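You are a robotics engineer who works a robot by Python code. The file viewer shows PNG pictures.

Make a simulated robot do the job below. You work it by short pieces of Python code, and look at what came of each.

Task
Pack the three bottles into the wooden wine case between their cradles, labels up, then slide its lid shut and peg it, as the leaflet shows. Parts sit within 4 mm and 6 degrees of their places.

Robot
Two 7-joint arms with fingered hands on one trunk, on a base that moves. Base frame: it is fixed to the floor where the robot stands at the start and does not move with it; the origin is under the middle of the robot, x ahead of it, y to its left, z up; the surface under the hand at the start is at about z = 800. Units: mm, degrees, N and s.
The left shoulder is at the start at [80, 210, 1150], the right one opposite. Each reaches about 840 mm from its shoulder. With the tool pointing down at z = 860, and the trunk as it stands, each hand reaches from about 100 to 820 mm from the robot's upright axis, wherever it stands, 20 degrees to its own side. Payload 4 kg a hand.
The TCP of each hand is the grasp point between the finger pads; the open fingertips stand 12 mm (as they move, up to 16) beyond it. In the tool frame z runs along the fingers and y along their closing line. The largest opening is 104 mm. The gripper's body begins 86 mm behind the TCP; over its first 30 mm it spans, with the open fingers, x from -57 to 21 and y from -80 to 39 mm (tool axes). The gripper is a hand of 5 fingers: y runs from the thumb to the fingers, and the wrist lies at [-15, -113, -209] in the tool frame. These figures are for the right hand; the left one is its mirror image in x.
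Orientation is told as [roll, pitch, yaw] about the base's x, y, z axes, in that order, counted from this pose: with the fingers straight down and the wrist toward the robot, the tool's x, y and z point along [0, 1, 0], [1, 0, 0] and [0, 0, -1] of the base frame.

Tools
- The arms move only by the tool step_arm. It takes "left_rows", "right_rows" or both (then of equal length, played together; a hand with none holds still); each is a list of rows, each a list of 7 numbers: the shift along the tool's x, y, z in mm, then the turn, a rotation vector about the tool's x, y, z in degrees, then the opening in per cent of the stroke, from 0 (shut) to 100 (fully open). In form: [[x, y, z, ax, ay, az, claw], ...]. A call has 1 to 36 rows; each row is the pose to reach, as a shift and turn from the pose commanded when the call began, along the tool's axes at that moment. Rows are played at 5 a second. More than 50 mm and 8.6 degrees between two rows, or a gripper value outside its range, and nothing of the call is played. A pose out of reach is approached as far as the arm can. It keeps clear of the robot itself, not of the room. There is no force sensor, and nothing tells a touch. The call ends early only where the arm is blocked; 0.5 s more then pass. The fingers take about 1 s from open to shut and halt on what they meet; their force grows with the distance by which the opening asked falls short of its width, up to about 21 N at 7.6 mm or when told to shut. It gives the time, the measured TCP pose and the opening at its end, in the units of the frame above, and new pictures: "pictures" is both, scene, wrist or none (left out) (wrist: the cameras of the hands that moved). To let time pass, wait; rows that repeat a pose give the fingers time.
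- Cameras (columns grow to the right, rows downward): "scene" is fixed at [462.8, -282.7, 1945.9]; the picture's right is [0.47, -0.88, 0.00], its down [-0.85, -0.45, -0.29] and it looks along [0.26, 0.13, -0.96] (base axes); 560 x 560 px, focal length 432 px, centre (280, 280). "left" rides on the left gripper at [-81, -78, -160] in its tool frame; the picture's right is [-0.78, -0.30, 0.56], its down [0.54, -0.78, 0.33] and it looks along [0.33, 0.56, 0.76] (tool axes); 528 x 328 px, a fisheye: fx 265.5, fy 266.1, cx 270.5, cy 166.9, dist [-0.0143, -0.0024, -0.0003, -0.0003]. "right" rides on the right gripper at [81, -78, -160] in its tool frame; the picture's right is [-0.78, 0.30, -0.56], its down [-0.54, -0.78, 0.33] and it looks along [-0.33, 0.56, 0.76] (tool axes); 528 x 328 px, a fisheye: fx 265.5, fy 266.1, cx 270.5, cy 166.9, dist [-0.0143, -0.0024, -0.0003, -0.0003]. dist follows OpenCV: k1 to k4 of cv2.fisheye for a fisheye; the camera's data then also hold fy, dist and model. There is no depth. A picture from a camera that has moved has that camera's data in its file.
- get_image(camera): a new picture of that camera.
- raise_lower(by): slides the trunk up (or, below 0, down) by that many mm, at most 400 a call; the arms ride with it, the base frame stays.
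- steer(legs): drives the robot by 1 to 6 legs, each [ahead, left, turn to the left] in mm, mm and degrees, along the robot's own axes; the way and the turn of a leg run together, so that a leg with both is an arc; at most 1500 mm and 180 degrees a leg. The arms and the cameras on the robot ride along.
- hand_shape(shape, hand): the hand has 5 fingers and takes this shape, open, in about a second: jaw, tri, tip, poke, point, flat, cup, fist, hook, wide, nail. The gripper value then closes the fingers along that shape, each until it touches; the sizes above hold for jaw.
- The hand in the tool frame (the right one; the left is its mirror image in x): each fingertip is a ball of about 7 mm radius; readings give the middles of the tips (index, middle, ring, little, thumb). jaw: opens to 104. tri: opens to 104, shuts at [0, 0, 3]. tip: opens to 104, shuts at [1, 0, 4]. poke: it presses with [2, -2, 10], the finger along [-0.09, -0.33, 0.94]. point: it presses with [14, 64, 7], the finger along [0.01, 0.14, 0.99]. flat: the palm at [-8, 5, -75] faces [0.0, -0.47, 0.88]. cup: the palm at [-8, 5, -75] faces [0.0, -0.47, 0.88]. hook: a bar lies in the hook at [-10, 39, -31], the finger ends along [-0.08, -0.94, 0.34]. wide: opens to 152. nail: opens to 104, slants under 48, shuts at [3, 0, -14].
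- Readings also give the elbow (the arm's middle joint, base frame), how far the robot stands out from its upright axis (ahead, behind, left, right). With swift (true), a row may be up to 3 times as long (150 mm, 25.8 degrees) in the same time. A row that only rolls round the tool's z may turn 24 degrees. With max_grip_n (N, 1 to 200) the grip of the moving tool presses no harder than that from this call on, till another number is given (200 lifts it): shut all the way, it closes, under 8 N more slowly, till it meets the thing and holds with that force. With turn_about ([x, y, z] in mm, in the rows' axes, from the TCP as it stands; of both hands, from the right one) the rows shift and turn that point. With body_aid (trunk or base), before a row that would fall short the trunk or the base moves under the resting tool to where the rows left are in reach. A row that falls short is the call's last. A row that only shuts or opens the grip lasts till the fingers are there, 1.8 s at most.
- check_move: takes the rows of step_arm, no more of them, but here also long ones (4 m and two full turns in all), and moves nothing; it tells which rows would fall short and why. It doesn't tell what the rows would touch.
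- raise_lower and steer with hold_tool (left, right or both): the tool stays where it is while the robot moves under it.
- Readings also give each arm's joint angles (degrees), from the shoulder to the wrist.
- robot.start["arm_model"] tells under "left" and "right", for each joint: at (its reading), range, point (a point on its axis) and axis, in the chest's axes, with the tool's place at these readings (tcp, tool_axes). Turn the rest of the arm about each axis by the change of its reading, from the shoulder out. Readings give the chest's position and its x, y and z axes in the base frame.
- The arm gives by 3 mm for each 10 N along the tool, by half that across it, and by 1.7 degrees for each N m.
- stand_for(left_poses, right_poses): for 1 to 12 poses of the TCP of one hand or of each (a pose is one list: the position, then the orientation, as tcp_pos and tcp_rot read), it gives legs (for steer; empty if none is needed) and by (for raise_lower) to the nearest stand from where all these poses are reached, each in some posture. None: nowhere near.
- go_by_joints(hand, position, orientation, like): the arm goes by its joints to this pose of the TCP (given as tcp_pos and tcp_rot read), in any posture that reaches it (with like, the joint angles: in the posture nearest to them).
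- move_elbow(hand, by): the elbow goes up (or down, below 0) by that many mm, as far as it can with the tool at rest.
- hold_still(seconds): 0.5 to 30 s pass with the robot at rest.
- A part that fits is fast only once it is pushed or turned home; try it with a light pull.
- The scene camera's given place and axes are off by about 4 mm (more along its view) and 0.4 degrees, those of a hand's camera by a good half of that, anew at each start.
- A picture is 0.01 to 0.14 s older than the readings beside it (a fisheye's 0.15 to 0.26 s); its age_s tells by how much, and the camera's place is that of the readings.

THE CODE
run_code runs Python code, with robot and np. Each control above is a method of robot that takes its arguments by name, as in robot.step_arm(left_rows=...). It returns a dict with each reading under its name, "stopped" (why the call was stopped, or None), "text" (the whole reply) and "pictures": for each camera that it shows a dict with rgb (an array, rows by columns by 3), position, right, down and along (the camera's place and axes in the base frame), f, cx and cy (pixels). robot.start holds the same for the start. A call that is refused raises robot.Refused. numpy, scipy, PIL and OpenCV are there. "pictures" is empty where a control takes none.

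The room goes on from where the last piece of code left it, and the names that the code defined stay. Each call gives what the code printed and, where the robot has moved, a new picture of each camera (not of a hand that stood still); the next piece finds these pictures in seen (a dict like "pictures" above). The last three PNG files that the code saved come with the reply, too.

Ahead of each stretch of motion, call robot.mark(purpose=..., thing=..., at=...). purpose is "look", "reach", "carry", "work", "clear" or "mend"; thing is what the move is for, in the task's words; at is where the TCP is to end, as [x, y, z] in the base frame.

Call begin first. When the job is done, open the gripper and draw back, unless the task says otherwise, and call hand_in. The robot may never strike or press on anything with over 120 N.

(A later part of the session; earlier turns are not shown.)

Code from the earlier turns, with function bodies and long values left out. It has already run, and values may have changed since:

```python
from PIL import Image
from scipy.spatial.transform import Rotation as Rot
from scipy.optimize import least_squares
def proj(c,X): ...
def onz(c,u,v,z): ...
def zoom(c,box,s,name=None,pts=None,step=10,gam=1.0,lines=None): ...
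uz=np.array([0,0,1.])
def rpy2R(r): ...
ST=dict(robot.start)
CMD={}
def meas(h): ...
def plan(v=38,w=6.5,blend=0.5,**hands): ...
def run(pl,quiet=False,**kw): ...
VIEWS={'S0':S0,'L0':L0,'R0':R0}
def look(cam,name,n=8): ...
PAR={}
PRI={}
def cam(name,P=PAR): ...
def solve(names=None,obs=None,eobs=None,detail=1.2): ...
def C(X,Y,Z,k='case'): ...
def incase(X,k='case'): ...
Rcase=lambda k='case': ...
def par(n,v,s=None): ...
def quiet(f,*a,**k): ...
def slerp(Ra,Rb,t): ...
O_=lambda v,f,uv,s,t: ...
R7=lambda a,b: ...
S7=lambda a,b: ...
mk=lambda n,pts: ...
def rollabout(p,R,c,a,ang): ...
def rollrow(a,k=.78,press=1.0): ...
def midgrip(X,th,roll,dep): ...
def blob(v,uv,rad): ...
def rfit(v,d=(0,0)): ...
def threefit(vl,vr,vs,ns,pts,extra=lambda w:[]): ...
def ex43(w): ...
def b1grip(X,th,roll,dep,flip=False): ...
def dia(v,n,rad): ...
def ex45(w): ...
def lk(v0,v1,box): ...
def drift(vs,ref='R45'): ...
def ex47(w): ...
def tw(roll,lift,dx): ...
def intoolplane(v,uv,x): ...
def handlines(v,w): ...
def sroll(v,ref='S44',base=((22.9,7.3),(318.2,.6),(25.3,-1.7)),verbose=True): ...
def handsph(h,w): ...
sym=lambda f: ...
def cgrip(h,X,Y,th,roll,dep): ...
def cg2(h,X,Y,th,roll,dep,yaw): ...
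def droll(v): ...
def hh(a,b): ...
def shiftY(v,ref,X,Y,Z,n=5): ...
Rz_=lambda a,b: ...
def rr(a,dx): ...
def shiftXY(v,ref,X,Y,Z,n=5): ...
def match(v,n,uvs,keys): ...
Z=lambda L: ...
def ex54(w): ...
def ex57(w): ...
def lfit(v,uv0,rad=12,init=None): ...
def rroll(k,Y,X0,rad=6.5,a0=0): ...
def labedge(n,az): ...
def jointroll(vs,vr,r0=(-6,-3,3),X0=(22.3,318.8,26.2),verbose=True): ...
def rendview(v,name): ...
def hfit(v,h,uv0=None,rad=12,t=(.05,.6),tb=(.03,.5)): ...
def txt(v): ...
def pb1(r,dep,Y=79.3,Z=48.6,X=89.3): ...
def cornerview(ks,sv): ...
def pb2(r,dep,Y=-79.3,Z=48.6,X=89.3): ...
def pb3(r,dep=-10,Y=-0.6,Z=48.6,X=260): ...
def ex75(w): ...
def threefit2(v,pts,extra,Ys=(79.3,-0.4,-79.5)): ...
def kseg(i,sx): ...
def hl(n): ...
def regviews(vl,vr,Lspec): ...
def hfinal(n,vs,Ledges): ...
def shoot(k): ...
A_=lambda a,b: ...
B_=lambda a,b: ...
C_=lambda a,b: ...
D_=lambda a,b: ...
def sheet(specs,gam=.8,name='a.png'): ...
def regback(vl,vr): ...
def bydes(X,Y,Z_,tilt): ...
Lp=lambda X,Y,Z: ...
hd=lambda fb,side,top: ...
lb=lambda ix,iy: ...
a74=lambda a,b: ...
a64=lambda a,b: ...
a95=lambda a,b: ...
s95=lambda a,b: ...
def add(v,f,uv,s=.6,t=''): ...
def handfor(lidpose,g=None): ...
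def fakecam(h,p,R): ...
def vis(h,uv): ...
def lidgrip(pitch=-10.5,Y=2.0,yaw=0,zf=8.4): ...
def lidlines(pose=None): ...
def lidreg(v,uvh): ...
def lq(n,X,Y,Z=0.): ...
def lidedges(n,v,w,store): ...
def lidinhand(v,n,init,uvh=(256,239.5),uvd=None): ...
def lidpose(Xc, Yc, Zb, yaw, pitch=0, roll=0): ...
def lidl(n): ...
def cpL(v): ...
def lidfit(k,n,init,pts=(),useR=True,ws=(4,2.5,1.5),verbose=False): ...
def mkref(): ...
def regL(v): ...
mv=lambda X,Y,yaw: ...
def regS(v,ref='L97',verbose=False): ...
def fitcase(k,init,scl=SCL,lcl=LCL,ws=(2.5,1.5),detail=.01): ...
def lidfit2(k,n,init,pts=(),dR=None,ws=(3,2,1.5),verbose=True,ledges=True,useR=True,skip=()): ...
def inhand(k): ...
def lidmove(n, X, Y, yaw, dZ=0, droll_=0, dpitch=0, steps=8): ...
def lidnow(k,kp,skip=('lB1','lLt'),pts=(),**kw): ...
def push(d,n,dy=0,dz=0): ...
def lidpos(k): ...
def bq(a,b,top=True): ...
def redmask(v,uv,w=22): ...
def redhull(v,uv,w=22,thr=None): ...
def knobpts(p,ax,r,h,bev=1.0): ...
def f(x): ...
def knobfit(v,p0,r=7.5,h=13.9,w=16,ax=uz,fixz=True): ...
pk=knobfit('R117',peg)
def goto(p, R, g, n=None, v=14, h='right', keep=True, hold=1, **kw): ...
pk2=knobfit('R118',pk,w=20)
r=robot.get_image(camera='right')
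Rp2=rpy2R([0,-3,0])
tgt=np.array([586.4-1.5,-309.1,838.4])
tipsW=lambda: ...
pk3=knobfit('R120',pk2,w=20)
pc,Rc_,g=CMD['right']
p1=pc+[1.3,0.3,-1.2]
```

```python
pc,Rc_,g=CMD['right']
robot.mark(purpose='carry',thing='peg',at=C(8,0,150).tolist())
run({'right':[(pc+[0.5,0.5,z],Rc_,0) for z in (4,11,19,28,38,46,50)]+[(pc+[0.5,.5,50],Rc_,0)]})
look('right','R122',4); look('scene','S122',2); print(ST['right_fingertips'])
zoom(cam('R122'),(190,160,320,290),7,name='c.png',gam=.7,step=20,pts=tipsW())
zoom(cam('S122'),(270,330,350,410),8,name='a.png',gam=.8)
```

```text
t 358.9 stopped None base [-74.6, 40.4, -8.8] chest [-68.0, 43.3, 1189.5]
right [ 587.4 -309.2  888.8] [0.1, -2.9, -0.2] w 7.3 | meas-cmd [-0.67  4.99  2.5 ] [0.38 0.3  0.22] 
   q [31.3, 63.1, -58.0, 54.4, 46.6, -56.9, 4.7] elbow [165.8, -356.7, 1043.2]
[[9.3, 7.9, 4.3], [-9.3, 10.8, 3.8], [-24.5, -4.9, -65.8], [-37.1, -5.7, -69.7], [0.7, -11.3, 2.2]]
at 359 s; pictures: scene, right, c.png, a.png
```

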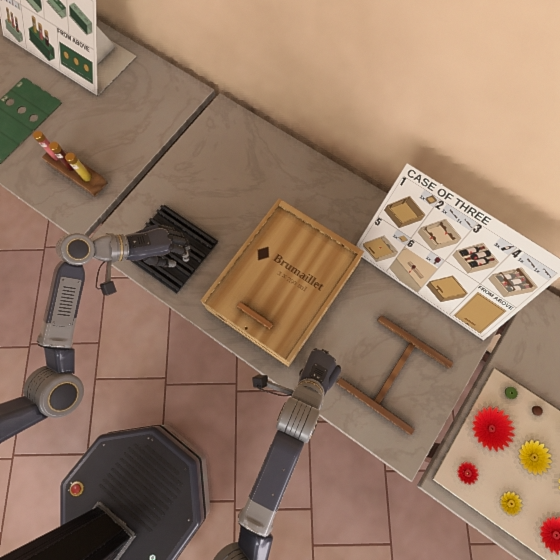

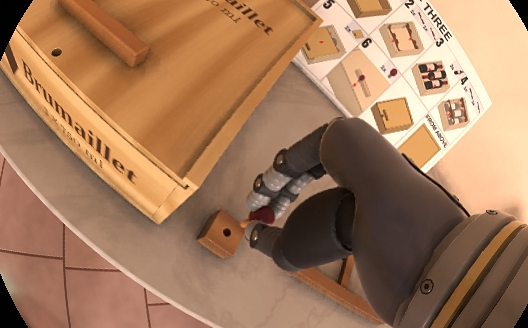

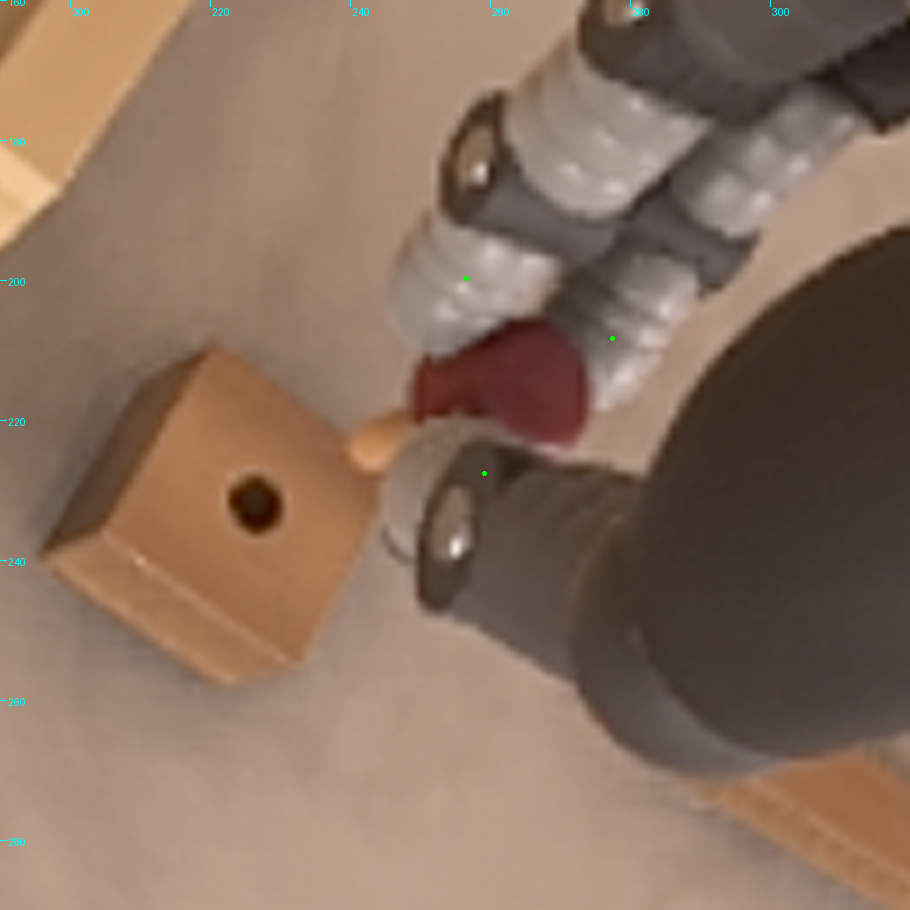

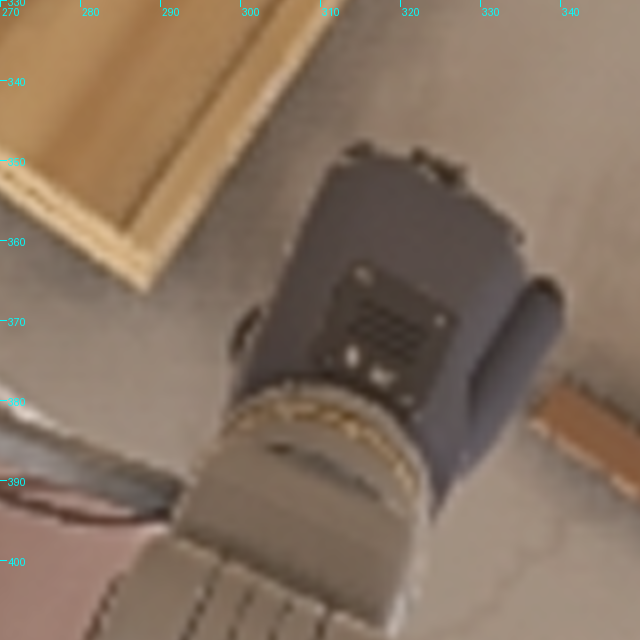

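```python
pc,Rc_,g=CMD['right']
HOLE=C(9.4,1.6,100.8)
Ri=rpy2R([0,-3,48]); off=np.array([-1.0,4.5,2.0])
pl=plan(right=[(np.r_[pc[:2],C(0,0,150)[2]],slerp(Rc_,Ri,.15) if False else rpy2R([0,-3,6]),0),(C(12,-100,166)-off,rpy2R([0,-3,26]),0),(HOLE+[0,-8,56]-off,Ri,0),(HOLE+[0,0,44]-off,Ri,0,10)],v=34,w=7)
pl['right']+=[pl['right'][-1]]
print(len(pl['right']),[np.round(incase(x[0])).tolist() for x in pl['right']])
robot.mark(purpose='carry',thing='peg',at=(HOLE+[0,0,44]).tolist())
run(pl)
shoot(123); regS('L123'); print(ST['right_fingertips'])
uv=proj(cam('L123'),HOLE+[0,0,22]); print(uv)
W=Image.new('RGB',(1600,800)); W.paste(zoom(cam('R123'),(205,180,295,270),800/90,gam=.7,pts=tipsW()+[HOLE]),(0,0)); W.paste(zoom(cam('L123'),(410,30,480,100),800/70,gam=.7,pts=tipsW()+[HOLE]),(800,0)); W.save('a.png')
```

```text
13 [[27.0, -191.0, 89.0], [27.0, -191.0, 112.0], [27.0, -187.0, 141.0], [23.0, -166.0, 154.0], [19.0, -138.0, 159.0], [15.0, -107.0, 162.0], [13.0, -79.0, 161.0], [13.0, -51.0, 159.0], [12.0, -24.0, 156.0], [11.0, -8.0, 150.0], [11.0, -4.0, 144.0], [11.0, -3.0, 143.0], [11.0, -3.0, 143.0]]
t 362.2 stopped None base [-74.6, 40.4, -8.8] chest [-67.0, 44.0, 1192.4]
right [ 594.1 -119.9  947.5] [0.2, -3.1, 47.9] w 6.6 | meas-cmd [0.55 5.18 2.47] [ 0.21  0.08 -0.09] 
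   q [12.5, 72.1, -51.4, 42.2, 73.9, -68.0, -39.9] elbow [229.7, -290.9, 1090.5]
regS L123 7 [-1.57  0.75 -0.11 -0.1   0.14 -0.02] 0.4
[[9.5, 7.0, 4.6], [-8.2, 10.7, 3.6], [-24.5, -4.9, -65.8], [-37.1, -5.7, -69.7], [0.9, -12.5, 3.7]]
[442.84  69.9 ]
at 362 s; pictures: scene, right, a.png
```

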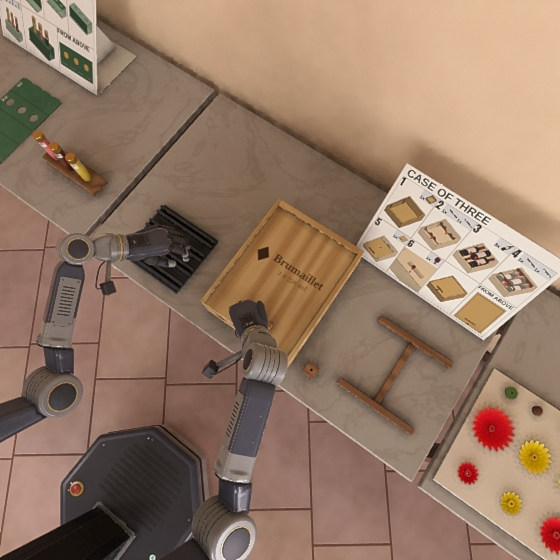

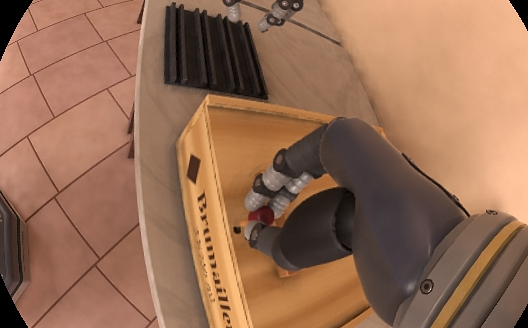

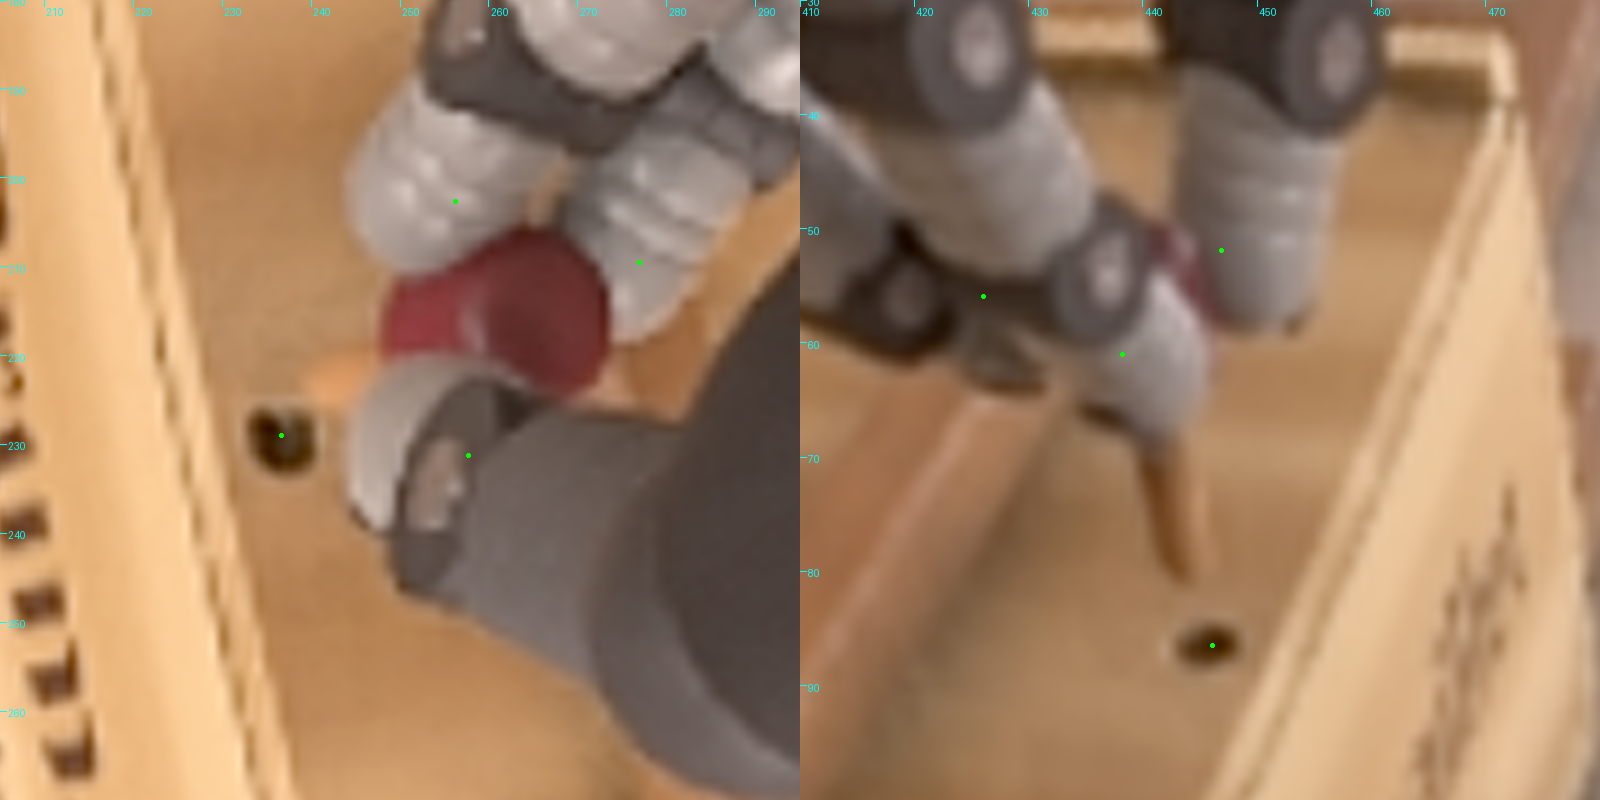

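```python
def enh(v,box,s,mode='rgb',pts=None,lines=None):
    c=dict(cam(v)); x=c['rgb'].astype(float); x0,y0,x1,y1=map(int,box)
    if mode=='sat': g=(x[...,0]-x[...,2])/(x[...,0]+x[...,2]+10); x=np.repeat(g[...,None],3,2)
    if mode=='rg': g=(x[...,0]-x[...,1])/(x[...,0]+x[...,1]+10); x=np.repeat(g[...,None],3,2)
    sub_=x[y0:y1,x0:x1].reshape(-1,3); lo=np.percentile(sub_,12,axis=0); hi=np.percentile(sub_,99.5,axis=0)
    c['rgb']=(np.clip((x-lo)/(hi-lo),0,1)*255).astype(np.uint8); return zoom(c,box,s,step=5,pts=pts,lines=lines)
def pegsheet(k,bl=(430,62,458,90),br=(228,208,256,236),pts=None,lines=None):
    W=Image.new('RGB',(1500,1000))
    for i,m in enumerate(('rgb','sat','rg')):
        W.paste(enh('L%d'%k,bl,500/(bl[2]-bl[0]),m,pts,lines),(500*i,0)); W.paste(enh('R%d'%k,br,500/(br[2]-br[0]),m,pts,lines),(500*i,500))
    W.save('a.png')
look('left','L123',12); look('right','R123',12)
pegsheet(123)
W=Image.new('RGB',(1000,500)); W.paste(enh('R122',(228,208,256,236),500/28),(0,0)); W.paste(enh('R122',(228,208,256,236),500/28,'sat'),(500,0)); W.save('b.png')
```

```text
at 362 s; pictures: a.png, b.png
```

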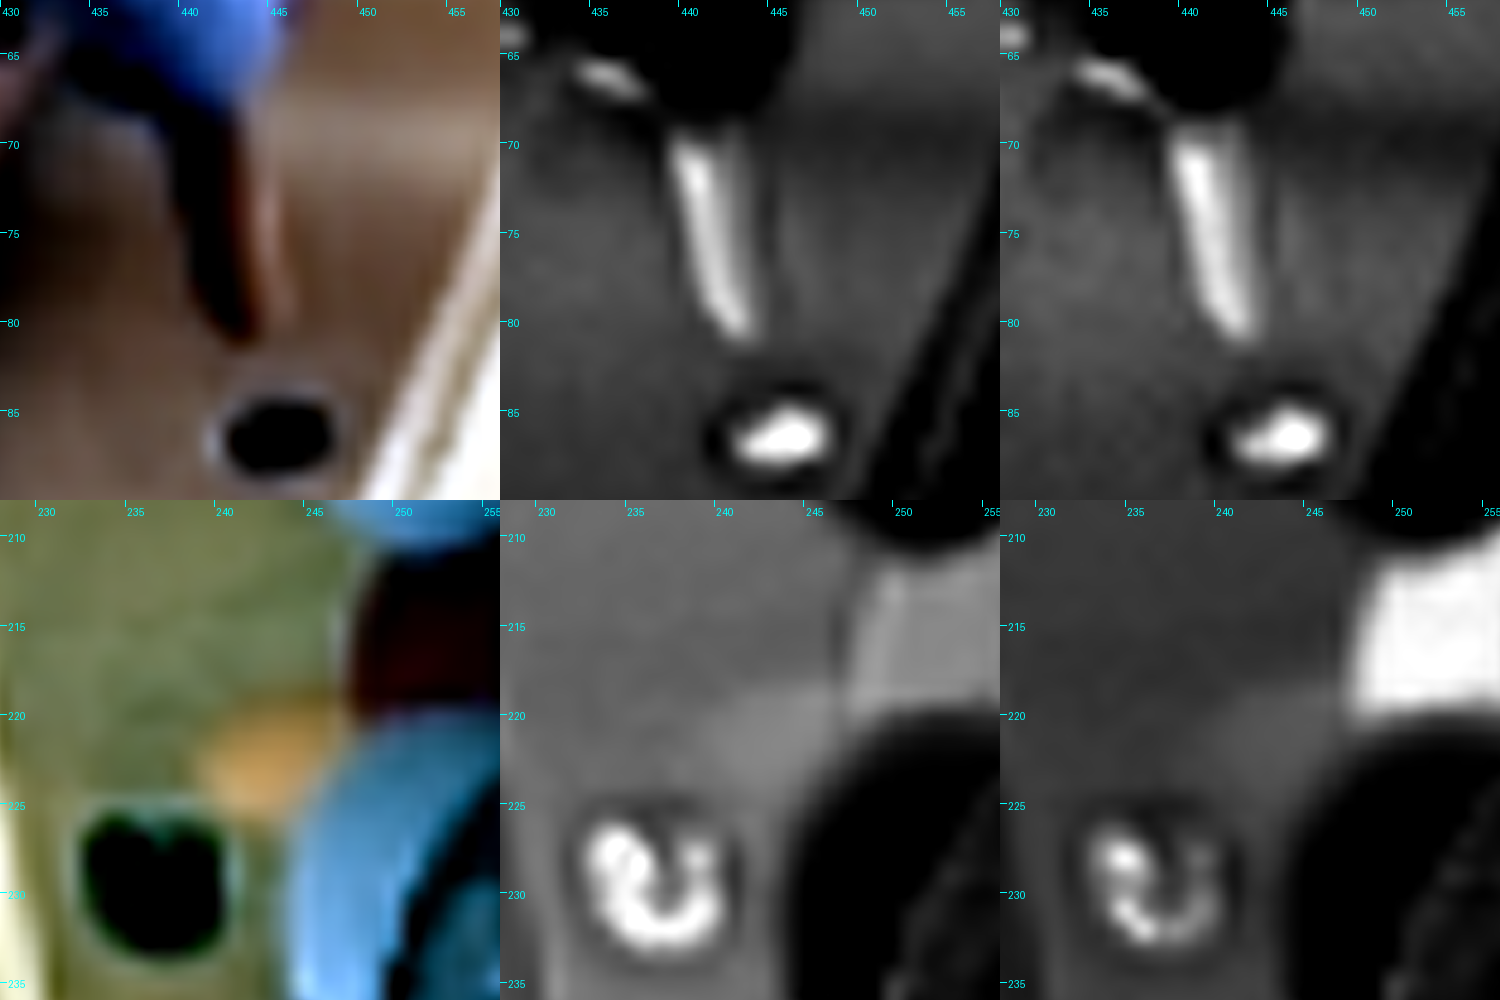

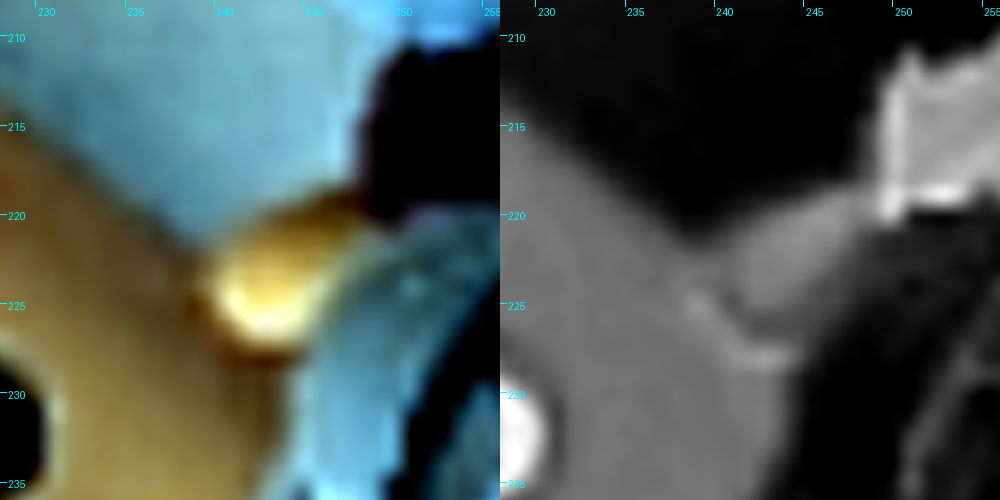

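```python
def regR(k,uvh):
    # shift the right view so that it sees the hole where the left view has it
    v='R%d'%k; par('v_'+v,np.zeros(6)); PRI['v_'+v]=(np.zeros(6),np.array([1.5,1.5,1.5,.05,.05,.05]))
    quiet(solve,['v_'+v],[O_(v,lambda P:HOLE,uvh,.1,'h')],[],detail=False); return PAR['v_'+v]
hL=blob('L123',(445.6,86.6),4); hR=(236.7,229.6)
print(hL,incase(np.ravel(onz(cam('L123'),hL[0],hL[1],HOLE[2]))),blob('R123',hR,6),incase(np.ravel(onz(cam('R123'),hR[0],hR[1],HOLE[2]))))
HOLE=np.ravel(onz(cam('L123'),hL[0],hL[1],HOLE[2])); print(regR(123,hR))
def axv(a,b): v=np.array([a,b,1.]); return v/np.linalg.norm(v)
def ring(p,ax,r,n=72):
    a=np.cross(ax,[1,0,0]); a/=np.linalg.norm(a); b=np.cross(ax,a); th=np.linspace(0,2*np.pi,n,endpoint=False); return p+r*(np.outer(np.cos(th),a)+np.outer(np.sin(th),b))
def pegfit(k,tipL,midL,tipR,supR,Ls=None):
    cl,cr=cam('L%d'%k),cam('R%d'%k); T=np.array(tipsW())[[0,1,4]]+PAR['v_R%d'%k][:3]
    def f(x):
        top=x[:3]; ax=axv(*x[3:5]); tip=top-ax*x[5]; r=[]
        if tipL is not None: r+=list((proj(cl,tip)-tipL)/[.3,.6])
        if tipR is not None: r+=list((proj(cr,tip)-tipR)/.4)
        for m in midL:
            a,b=proj(cl,tip),proj(cl,tip+ax*14); d=(b-a)/np.linalg.norm(b-a); r.append((d[0]*(m[1]-a[1])-d[1]*(m[0]-a[0]))/.3)
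        q=proj(cr,knobpts(top,ax,7.5,13.9))
        for dr,val in supR: r.append(((q@np.array(dr)).max()-val)/.4)
        for t in T:
            d=t-top; r.append((np.linalg.norm(d-ax*(d@ax))-13.2)/1.0)
        r.append(((top-T.mean(0))@ax-4)/1.5)
        if Ls: r.append((x[5]-Ls)/.3)
        return np.array(r)
    q=least_squares(f,np.r_[meas('right')[0],0,0,35]); x=q.x; sd=np.sqrt(np.diag(np.linalg.inv(q.jac.T@q.jac)))
    ax=axv(*x[3:5]); tip=x[:3]-ax*x[5]
    print('res',q.fun.round(1)); print('top',incase(x[:3])-incase(HOLE),'tip centre',incase(tip)-incase(HOLE),'L',x[5].round(1),'tilt (case X,Y) deg',np.degrees((Rcase().T@ax)[:2]),'sd',sd[:3].round(2),np.degrees(sd[3:5]).round(1))
    return x[:3],ax,tip
top,ax,tip=pegfit(123,(443.5,79.0),[(442.1,70)],(242.6,222.5),[((1,0),273.6),((0,-1),-205.4),((-1,0),-247.6),((0,1),225.3)])
def peglines(top,ax,tip):
    L=[(top,tip)]
    for p,r in ((top,7.0),(top-ax*13.9,7.5),(tip,2.6)):
        q=ring(p,ax,r,16); L+=[(q[i],q[(i+1)%16]) for i in range(16)]
    return L
W=Image.new('RGB',(1600,800)); W.paste(zoom(cam('R123'),(225,190,285,250),800/60,gam=.7,lines=peglines(top,ax,tip)+[(HOLE,HOLE+uz*8)]),(0,0)); W.paste(zoom(cam('L123'),(420,42,470,92),800/50,gam=.7,lines=peglines(top,ax,tip)+[(HOLE,HOLE+uz*8)]),(800,0)); W.save('a.png')
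```

```text
(np.float64(445.77842645133126), np.float64(86.49577149716282)) [  9.77   1.63 100.8 ] (np.float64(236.69273269502432), np.float64(229.73367603202007)) [  9.25   1.07 100.8 ]
[ 0.43  0.48  0.27  0.   -0.   -0.  ]
res [ 0.4 -0.6 -0.7 -1.3  1.9  0.4  2.6  0.2  5.2 -2.7  0.7 -0.2  0.4]
top [ 1.04  2.46 45.43] tip centre [-0.82  3.99 13.22] L 32.3 tilt (case X,Y) deg [ 3.3  -2.73] sd [0.67 0.27 0.71] [1.6 0.8]
at 362 s; pictures: a.png
```

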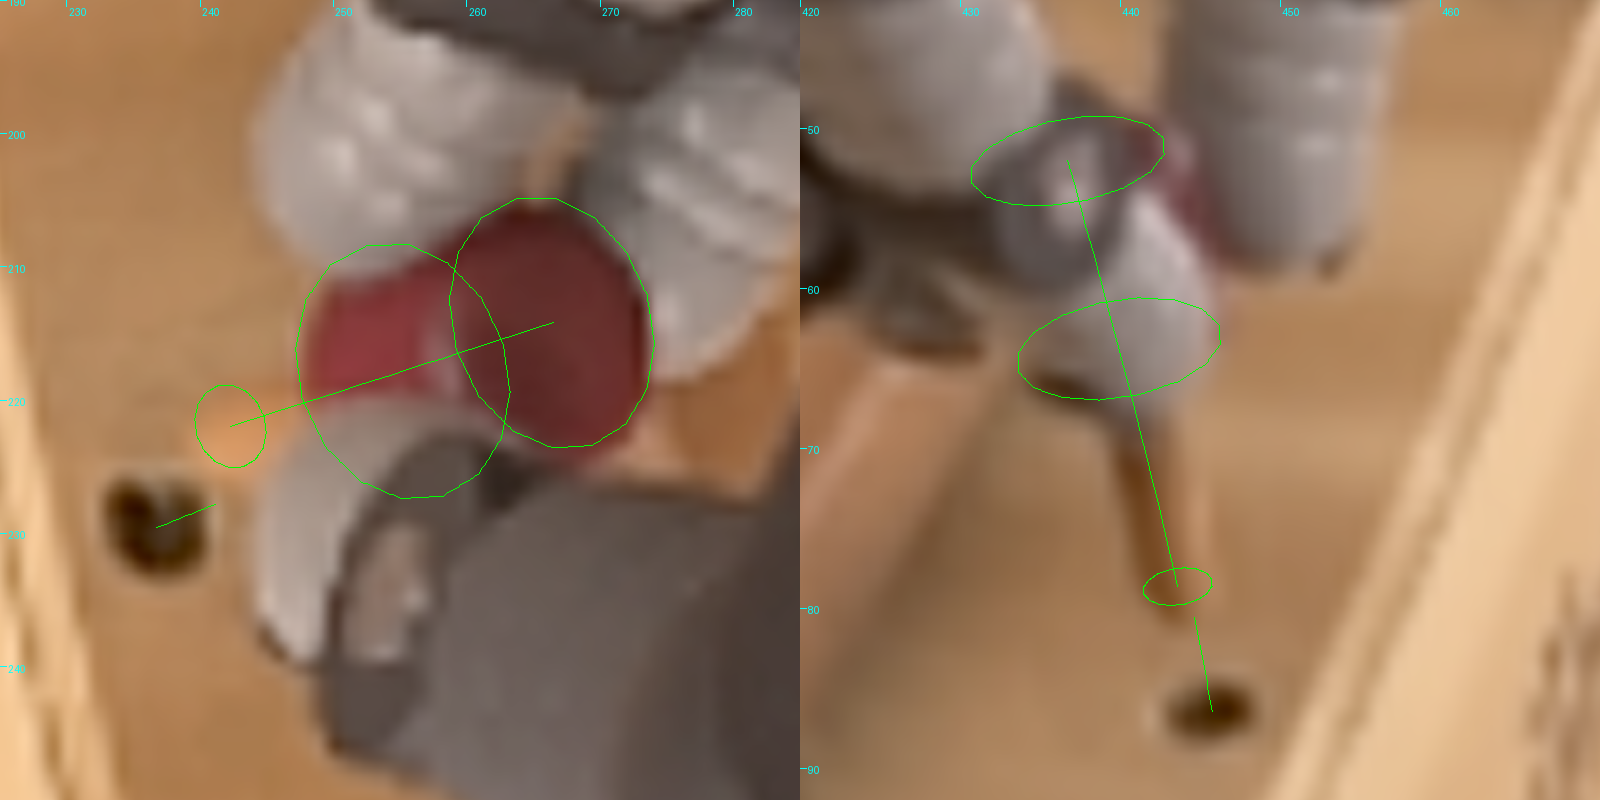

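```python
def pegfit(k,tipL,midL,tipR,supR,supL=(),Ls=None,r0=(7.8,.3)):
    cl,cr=cam('L%d'%k),cam('R%d'%k); T=np.array(tipsW())[[0,1,4]]+PAR['v_R%d'%k][:3]
    def f(x):
        top=x[:3]; ax=axv(*x[3:5]); tip=top-ax*x[5]; r=[]
        if tipL is not None: r+=list((proj(cl,tip)-tipL)/[.3,.6])
        if tipR is not None: r+=list((proj(cr,tip)-tipR)/.4)
        for m in midL:
            a,b=proj(cl,tip),proj(cl,tip+ax*14); d=(b-a)/np.linalg.norm(b-a); r.append((d[0]*(m[1]-a[1])-d[1]*(m[0]-a[0]))/.3)
        K=knobpts(top,ax,x[6],x[7]); q=proj(cr,K)
        for dr,val in supR: r.append(((q@np.array(dr)).max()-val)/.4)
        q=proj(cl,K)
        for dr,pt in supL: dr=np.array(dr)/np.linalg.norm(dr); r.append(((q@dr).max()-np.array(pt)@dr)/.5)
        for t in T:
            d=t-top; r.append((np.linalg.norm(d-ax*(d@ax))-13.2)/2.0)
        r.append(((top-T.mean(0))@ax-4)/1.5); r+=[(x[6]-r0[0])/r0[1],(x[7]-13.8)/.5]
        if Ls: r.append((x[5]-Ls)/.3)
        return np.array(r)
    q=least_squares(f,np.r_[meas('right')[0],0,0,35,7.8,13.8]); x=q.x; sd=np.sqrt(np.diag(np.linalg.inv(q.jac.T@q.jac)))
    ax=axv(*x[3:5]); tip=x[:3]-ax*x[5]
    print('res',q.fun.round(1)); print('top',incase(x[:3])-incase(HOLE),'tip centre',incase(tip)-incase(HOLE),'L,r,h',x[5:].round(1),'tilt (case X,Y) deg',np.degrees((Rcase().T@ax)[:2]),'sd',sd[:3].round(2),np.degrees(sd[3:5]).round(1))
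    return x[:3],ax,tip
top,ax,tip=pegfit(123,(443.5,79.0),[(442.1,70)],(242.6,222.5),[((1,0),273.6),((0,-1),-205.4),((-1,0),-247.6),((0,1),225.3)],[((1,-.22),(445,53)),((.3,-1),(442,49.5))])
W=Image.new('RGB',(1500,1000))
for i,m in enumerate(('rgb','rg')):
    W.paste(enh('R123',(235,195,285,245),10,m,lines=peglines(top,ax,tip)),(500*i,0)); W.paste(enh('L123',(420,42,470,92),10,m,lines=peglines(top,ax,tip)),(500*i,500))
W.paste(enh('R123',(235,195,285,245),10,'rg'),(1000,0)); W.paste(enh('L123',(420,42,470,92),10,'rg'),(1000,500)); W.save('a.png')
```

```text
res [ 0.  -0.3 -0.5 -0.8  1.  -1.4  1.7 -0.8  3.2 -1.1  0.6 -1.5  1.  -0.4  1.2 -2.6 -0.1]
top [-0.39  2.48 46.67] tip centre [-0.59  3.87 12.9 ] L,r,h [33.8  7.  13.7] tilt (case X,Y) deg [ 0.35 -2.35] sd [0.41 0.27 0.45] [1.  0.8]
at 362 s; pictures: a.png
```

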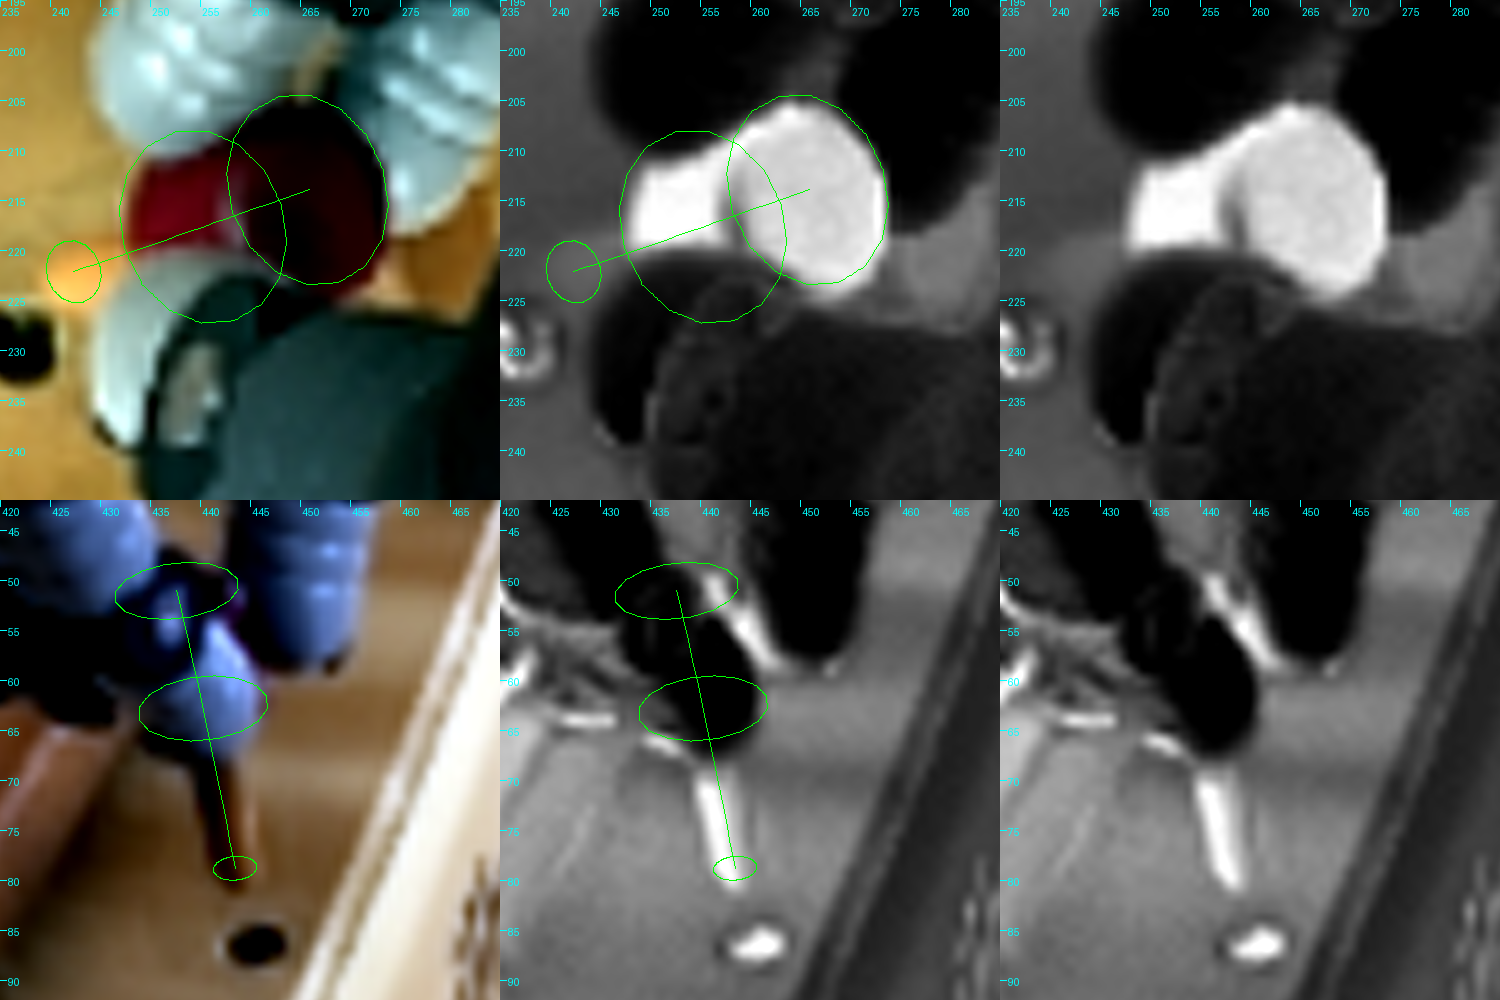

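```python
def pegmove(tip,dcase,tilt=(0,0),n=3,hold=2,**kw):
    # turn about the tip to take out the tilt (case X,Y, degrees), shift by dcase
    pc,Rc_,g=CMD['right']; pm,_=meas('right'); ax=Rcase()@axv(*np.radians(tilt)); w=np.cross(ax,uz); piv=tip+(pc-pm); L=[]
    for i in range(1,n+1):
        s=np.sin(i/n*np.pi/2); Q=Rot.from_rotvec(w*s).as_matrix()
        L.append((piv+Q@(pc-piv)+s*(Rcase()@np.array(dcase,float)),Q@Rc_,g))
    run({'right':L+[L[-1]]*hold},**kw); p2,R2=meas('right'); print('tcp moved (case)',Rcase().T@(p2-pm),'asked',Rcase().T@(L[-1][0]-pc))
robot.mark(purpose='carry',thing='peg',at=(HOLE+[0,0,37]).tolist())
pegmove(tip,(0.6,-4.1,-7.5),(0.3,-3.5))
look('left','L124',10); look('right','R124',10); regS('L124'); print(ST['right_fingertips'])
VL=[(HOLE,HOLE+uz*35)]
pegsheet(124,bl=(430,64,458,92),br=(228,208,256,236))
W=Image.new('RGB',(1600,800)); W.paste(zoom(cam('R124'),(225,190,285,250),800/60,gam=.7),(0,0)); W.paste(zoom(cam('L124'),(420,45,470,95),800/50,gam=.7,lines=VL),(800,0)); W.save('b.png')
```

```text
t 363.3 stopped None base [-74.6, 40.4, -8.8] chest [-67.0, 44.0, 1192.4]
right [ 592.4 -121.9  939.1] [-2.0, -0.7, 48.1] w 7.1 | meas-cmd [-1.33  5.39  1.43] [ 0.46 -0.05  0.04] 
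   q [11.9, 72.2, -53.0, 42.4, 71.7, -67.6, -39.2] elbow [231.4, -288.4, 1089.1]
tcp moved (case) [-1.46 -2.18 -8.4 ] asked [ 0.43 -2.17 -7.36]
regS L124 7 [-1.29  0.7  -0.37 -0.12  0.15 -0.02] 0.51
[[9.5, 7.0, 4.6], [-9.2, 11.1, 4.2], [-24.5, -4.9, -65.8], [-37.1, -5.7, -69.7], [0.9, -12.5, 3.7]]
at 363 s; pictures: scene, right, a.png, b.png
```

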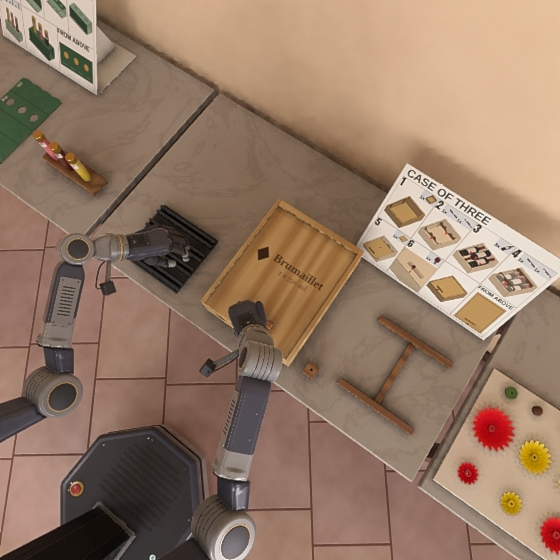

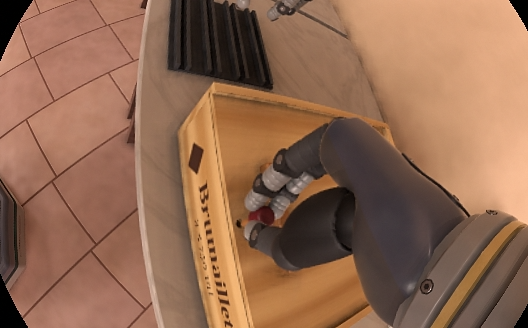

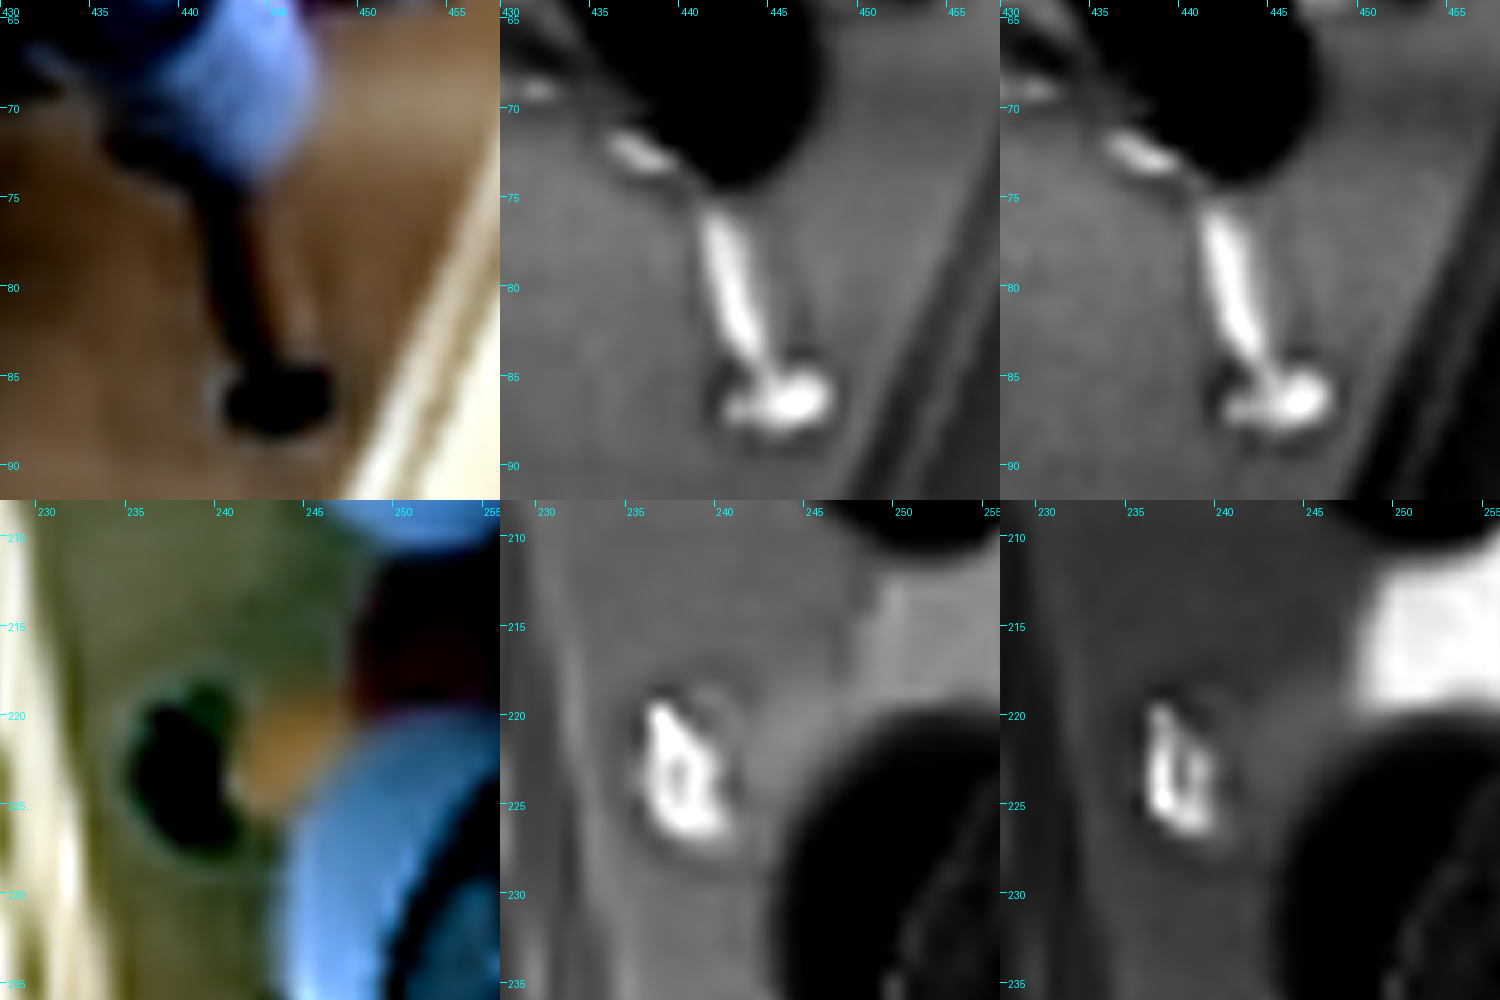

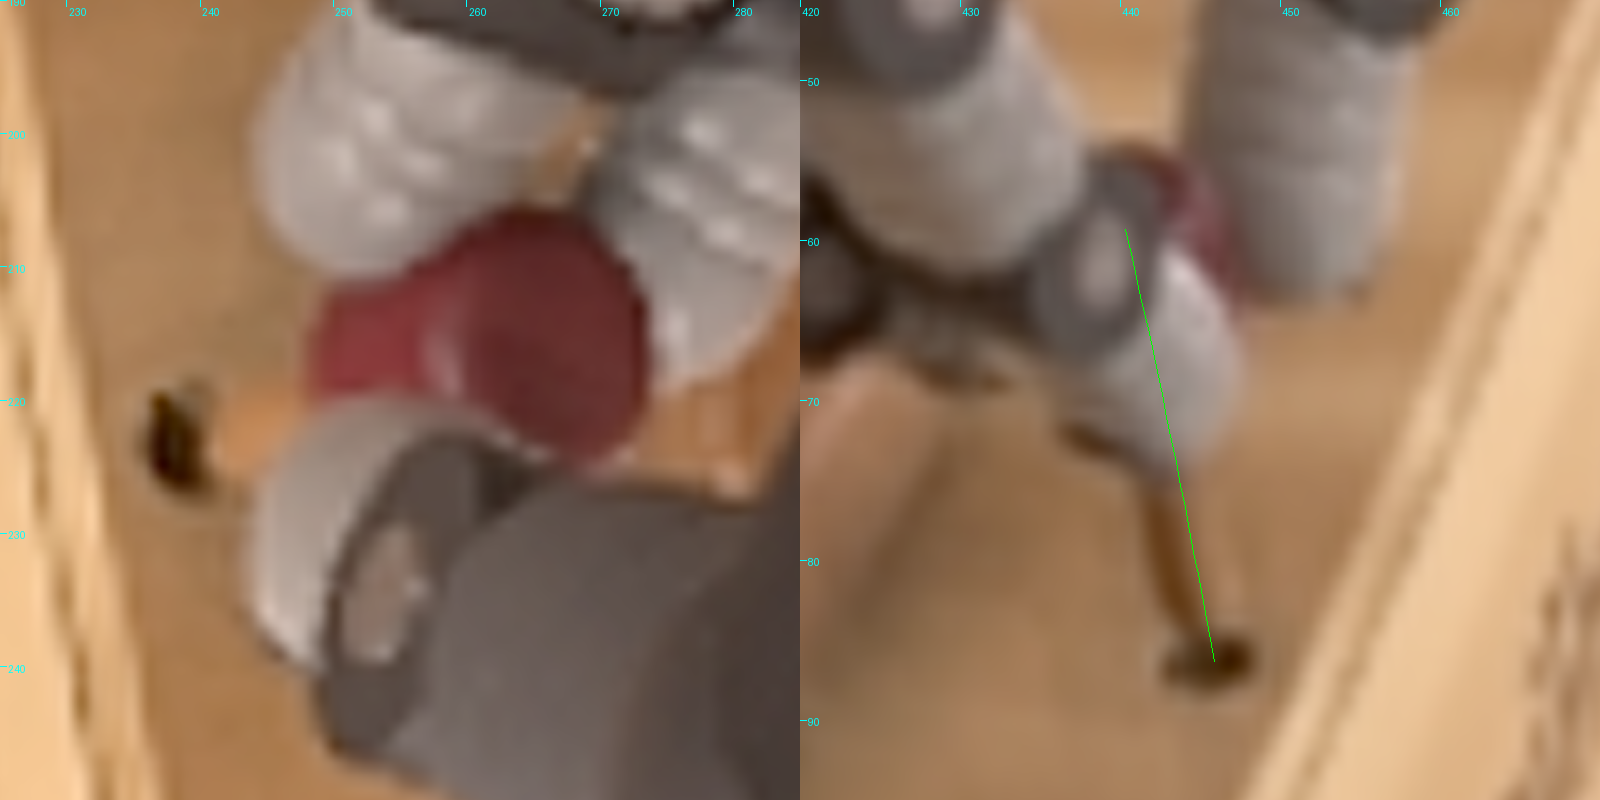

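```python
print(regR(124,(239.2,223.1)), proj(cam('L124'),HOLE))
for box in ((246,203,276,226),(240,217,250,227),(243,190,262,212)): print(box,lk('R123','R124',box))
def pegfit(k,tipL,midL,tipR,topR,botRx,supL=(),Ls=None):
    cl,cr=cam('L%d'%k),cam('R%d'%k)
    def f(x):
        top=x[:3]; ax=axv(*x[3:5]); tip=top-ax*x[5]; r=[]
        if tipL is not None: r+=list((proj(cl,tip)-tipL)/[.3,.8])
        if tipR is not None: r+=list((proj(cr,tip)-tipR)/[.6,.3])
        for m in midL:
            a,b=proj(cl,tip),proj(cl,tip+ax*14); d=(b-a)/np.linalg.norm(b-a); r.append((d[0]*(m[1]-a[1])-d[1]*(m[0]-a[0]))/.3)
        r+=list((proj(cr,top)-topR)/.4)
        K=knobpts(top,ax,7.5,x[6]); r.append((proj(cr,K)[:,0].min()-botRx)/.4)
        q=proj(cl,K)
        for dr,pt in supL: dr=np.array(dr)/np.linalg.norm(dr); r.append(((q@dr).max()-np.array(pt)@dr)/.5)
        r+=[(x[6]-13.5)/1]
        if Ls: r.append((x[5]-Ls)/.5)
        return np.array(r)
    q=least_squares(f,np.r_[meas('right')[0],0,0,35,13.8]); x=q.x; sd=np.sqrt(np.diag(np.linalg.inv(q.jac.T@q.jac)))
    ax=axv(*x[3:5]); tip=x[:3]-ax*x[5]
    print('res',q.fun.round(1)); print('top',incase(x[:3])-incase(HOLE),'tip centre',incase(tip)-incase(HOLE),'L,h',x[5:].round(1),'tilt (case X,Y) deg',np.degrees((Rcase().T@ax)[:2]),'sd',sd[:3].round(2),np.degrees(sd[3:5]).round(1))
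    return x[:3],ax,tip
pegfit(123,(443.5,79.0),[(442.1,70)],(242.6,222.5),(265.3,215.1),247.6,[((1,-.22),(445,53)),((.3,-1),(442,49.5))])
top,ax,tip=pegfit(124,(445.0,82.8),[(443.6,76)],(243.4,222.3),(265.3,215.2),247.8,[((1,-.22),(447,59.5)),((0,-1),(440.5,53.8))])
```

```text
[ 0.36  0.51  0.22  0.   -0.   -0.  ] [445.9   86.34]
(246, 203, 276, 226) (array([0.18, 0.17], dtype=float32), 0.9869971299294265)
(240, 217, 250, 227) (array([ 1.67, -0.8 ], dtype=float32), 0.9289260338704439)
(243, 190, 262, 212) (array([0.22, 0.16], dtype=float32), 0.9881244841035978)
res [ 0.2 -0.3 -0.2  0.1  0.6  0.2  0.  -0.3  0.2  0.2 -0.6]
top [-0.37  1.85 45.7 ] tip centre [-0.55  3.58 12.84] L,h [32.9 12.9] tilt (case X,Y) deg [ 0.3  -3.02] sd [0.38 0.28 0.49] [1.  0.7]
res [-0.7 -0.6 -0.7  0.1 -0.1  0.3 -0.  -0.3  0.  -0.  -0.6]
top [ 0.07 -0.25 38.13] tip centre [ 0.57 -0.23  5.2 ] L,h [32.9 12.9] tilt (case X,Y) deg [-0.87 -0.03] sd [0.42 0.28 0.52] [1.  0.7]
at 363 s; pictures: none, as the robot has not moved
```

```python
robot.mark(purpose='work',thing='peg',at=(HOLE+[0,0,29]).tolist())
pegmove(tip,(-0.3,0.0,-6.8),(0,0),n=3,hold=1)
def peglook(k):
    look('left','L%d'%k,8); look('right','R%d'%k,8); regS('L%d'%k); print(ST['right_fingertips'])
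    for box in ((246,203,276,226),(243,190,262,212)): print(box,lk('R124','R%d'%k,box))
    print('lid/handle',lk('L123','L%d'%k,(392,95,410,112)),lk('L123','L%d'%k,(290,98,322,122)),'case',lk('L123','L%d'%k,(426,152,446,186)))
    W=Image.new('RGB',(1600,800)); W.paste(zoom(cam('R%d'%k),(225,190,285,250),800/60,gam=.7),(0,0)); W.paste(zoom(cam('L%d'%k),(420,50,470,100),800/50,gam=.7,lines=VL),(800,0)); W.save('b.png')
peglook(125)
```

```text
t 364.2 stopped None base [-74.6, 40.4, -8.8] chest [-67.0, 44.0, 1192.4]
right [ 590.5 -121.2  933.3] [-2.0, -0.7, 48.1] w 7.1 | meas-cmd [-2.93  6.06  2.43] [ 0.46 -0.05  0.04] 
   q [12.0, 71.5, -53.1, 42.5, 71.4, -67.1, -39.4] elbow [228.7, -290.5, 1086.1]
tcp moved (case) [-1.97  0.48 -5.8 ] asked [-0.3  0.  -6.8]
regS L125 7 [-1.28  0.76 -0.37 -0.11  0.15 -0.02] 0.46
[[9.5, 7.0, 4.6], [-9.2, 11.1, 4.2], [-24.5, -4.9, -65.8], [-37.1, -5.7, -69.7], [0.9, -12.5, 3.7]]
(246, 203, 276, 226) (array([ 0.08, -0.06], dtype=float32), 0.9890641996071021)
(243, 190, 262, 212) (array([ 0.12, -0.02], dtype=float32), 0.9964278393548249)
lid/handle (array([-0.06, -0.07], dtype=float32), 0.986537939411864) (array([0.03, 0.01], dtype=float32), 0.9998903630361341) case (array([0.04, 0.02], dtype=float32), 0.9999058567512015)
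at 364 s; pictures: scene, right, b.png
```

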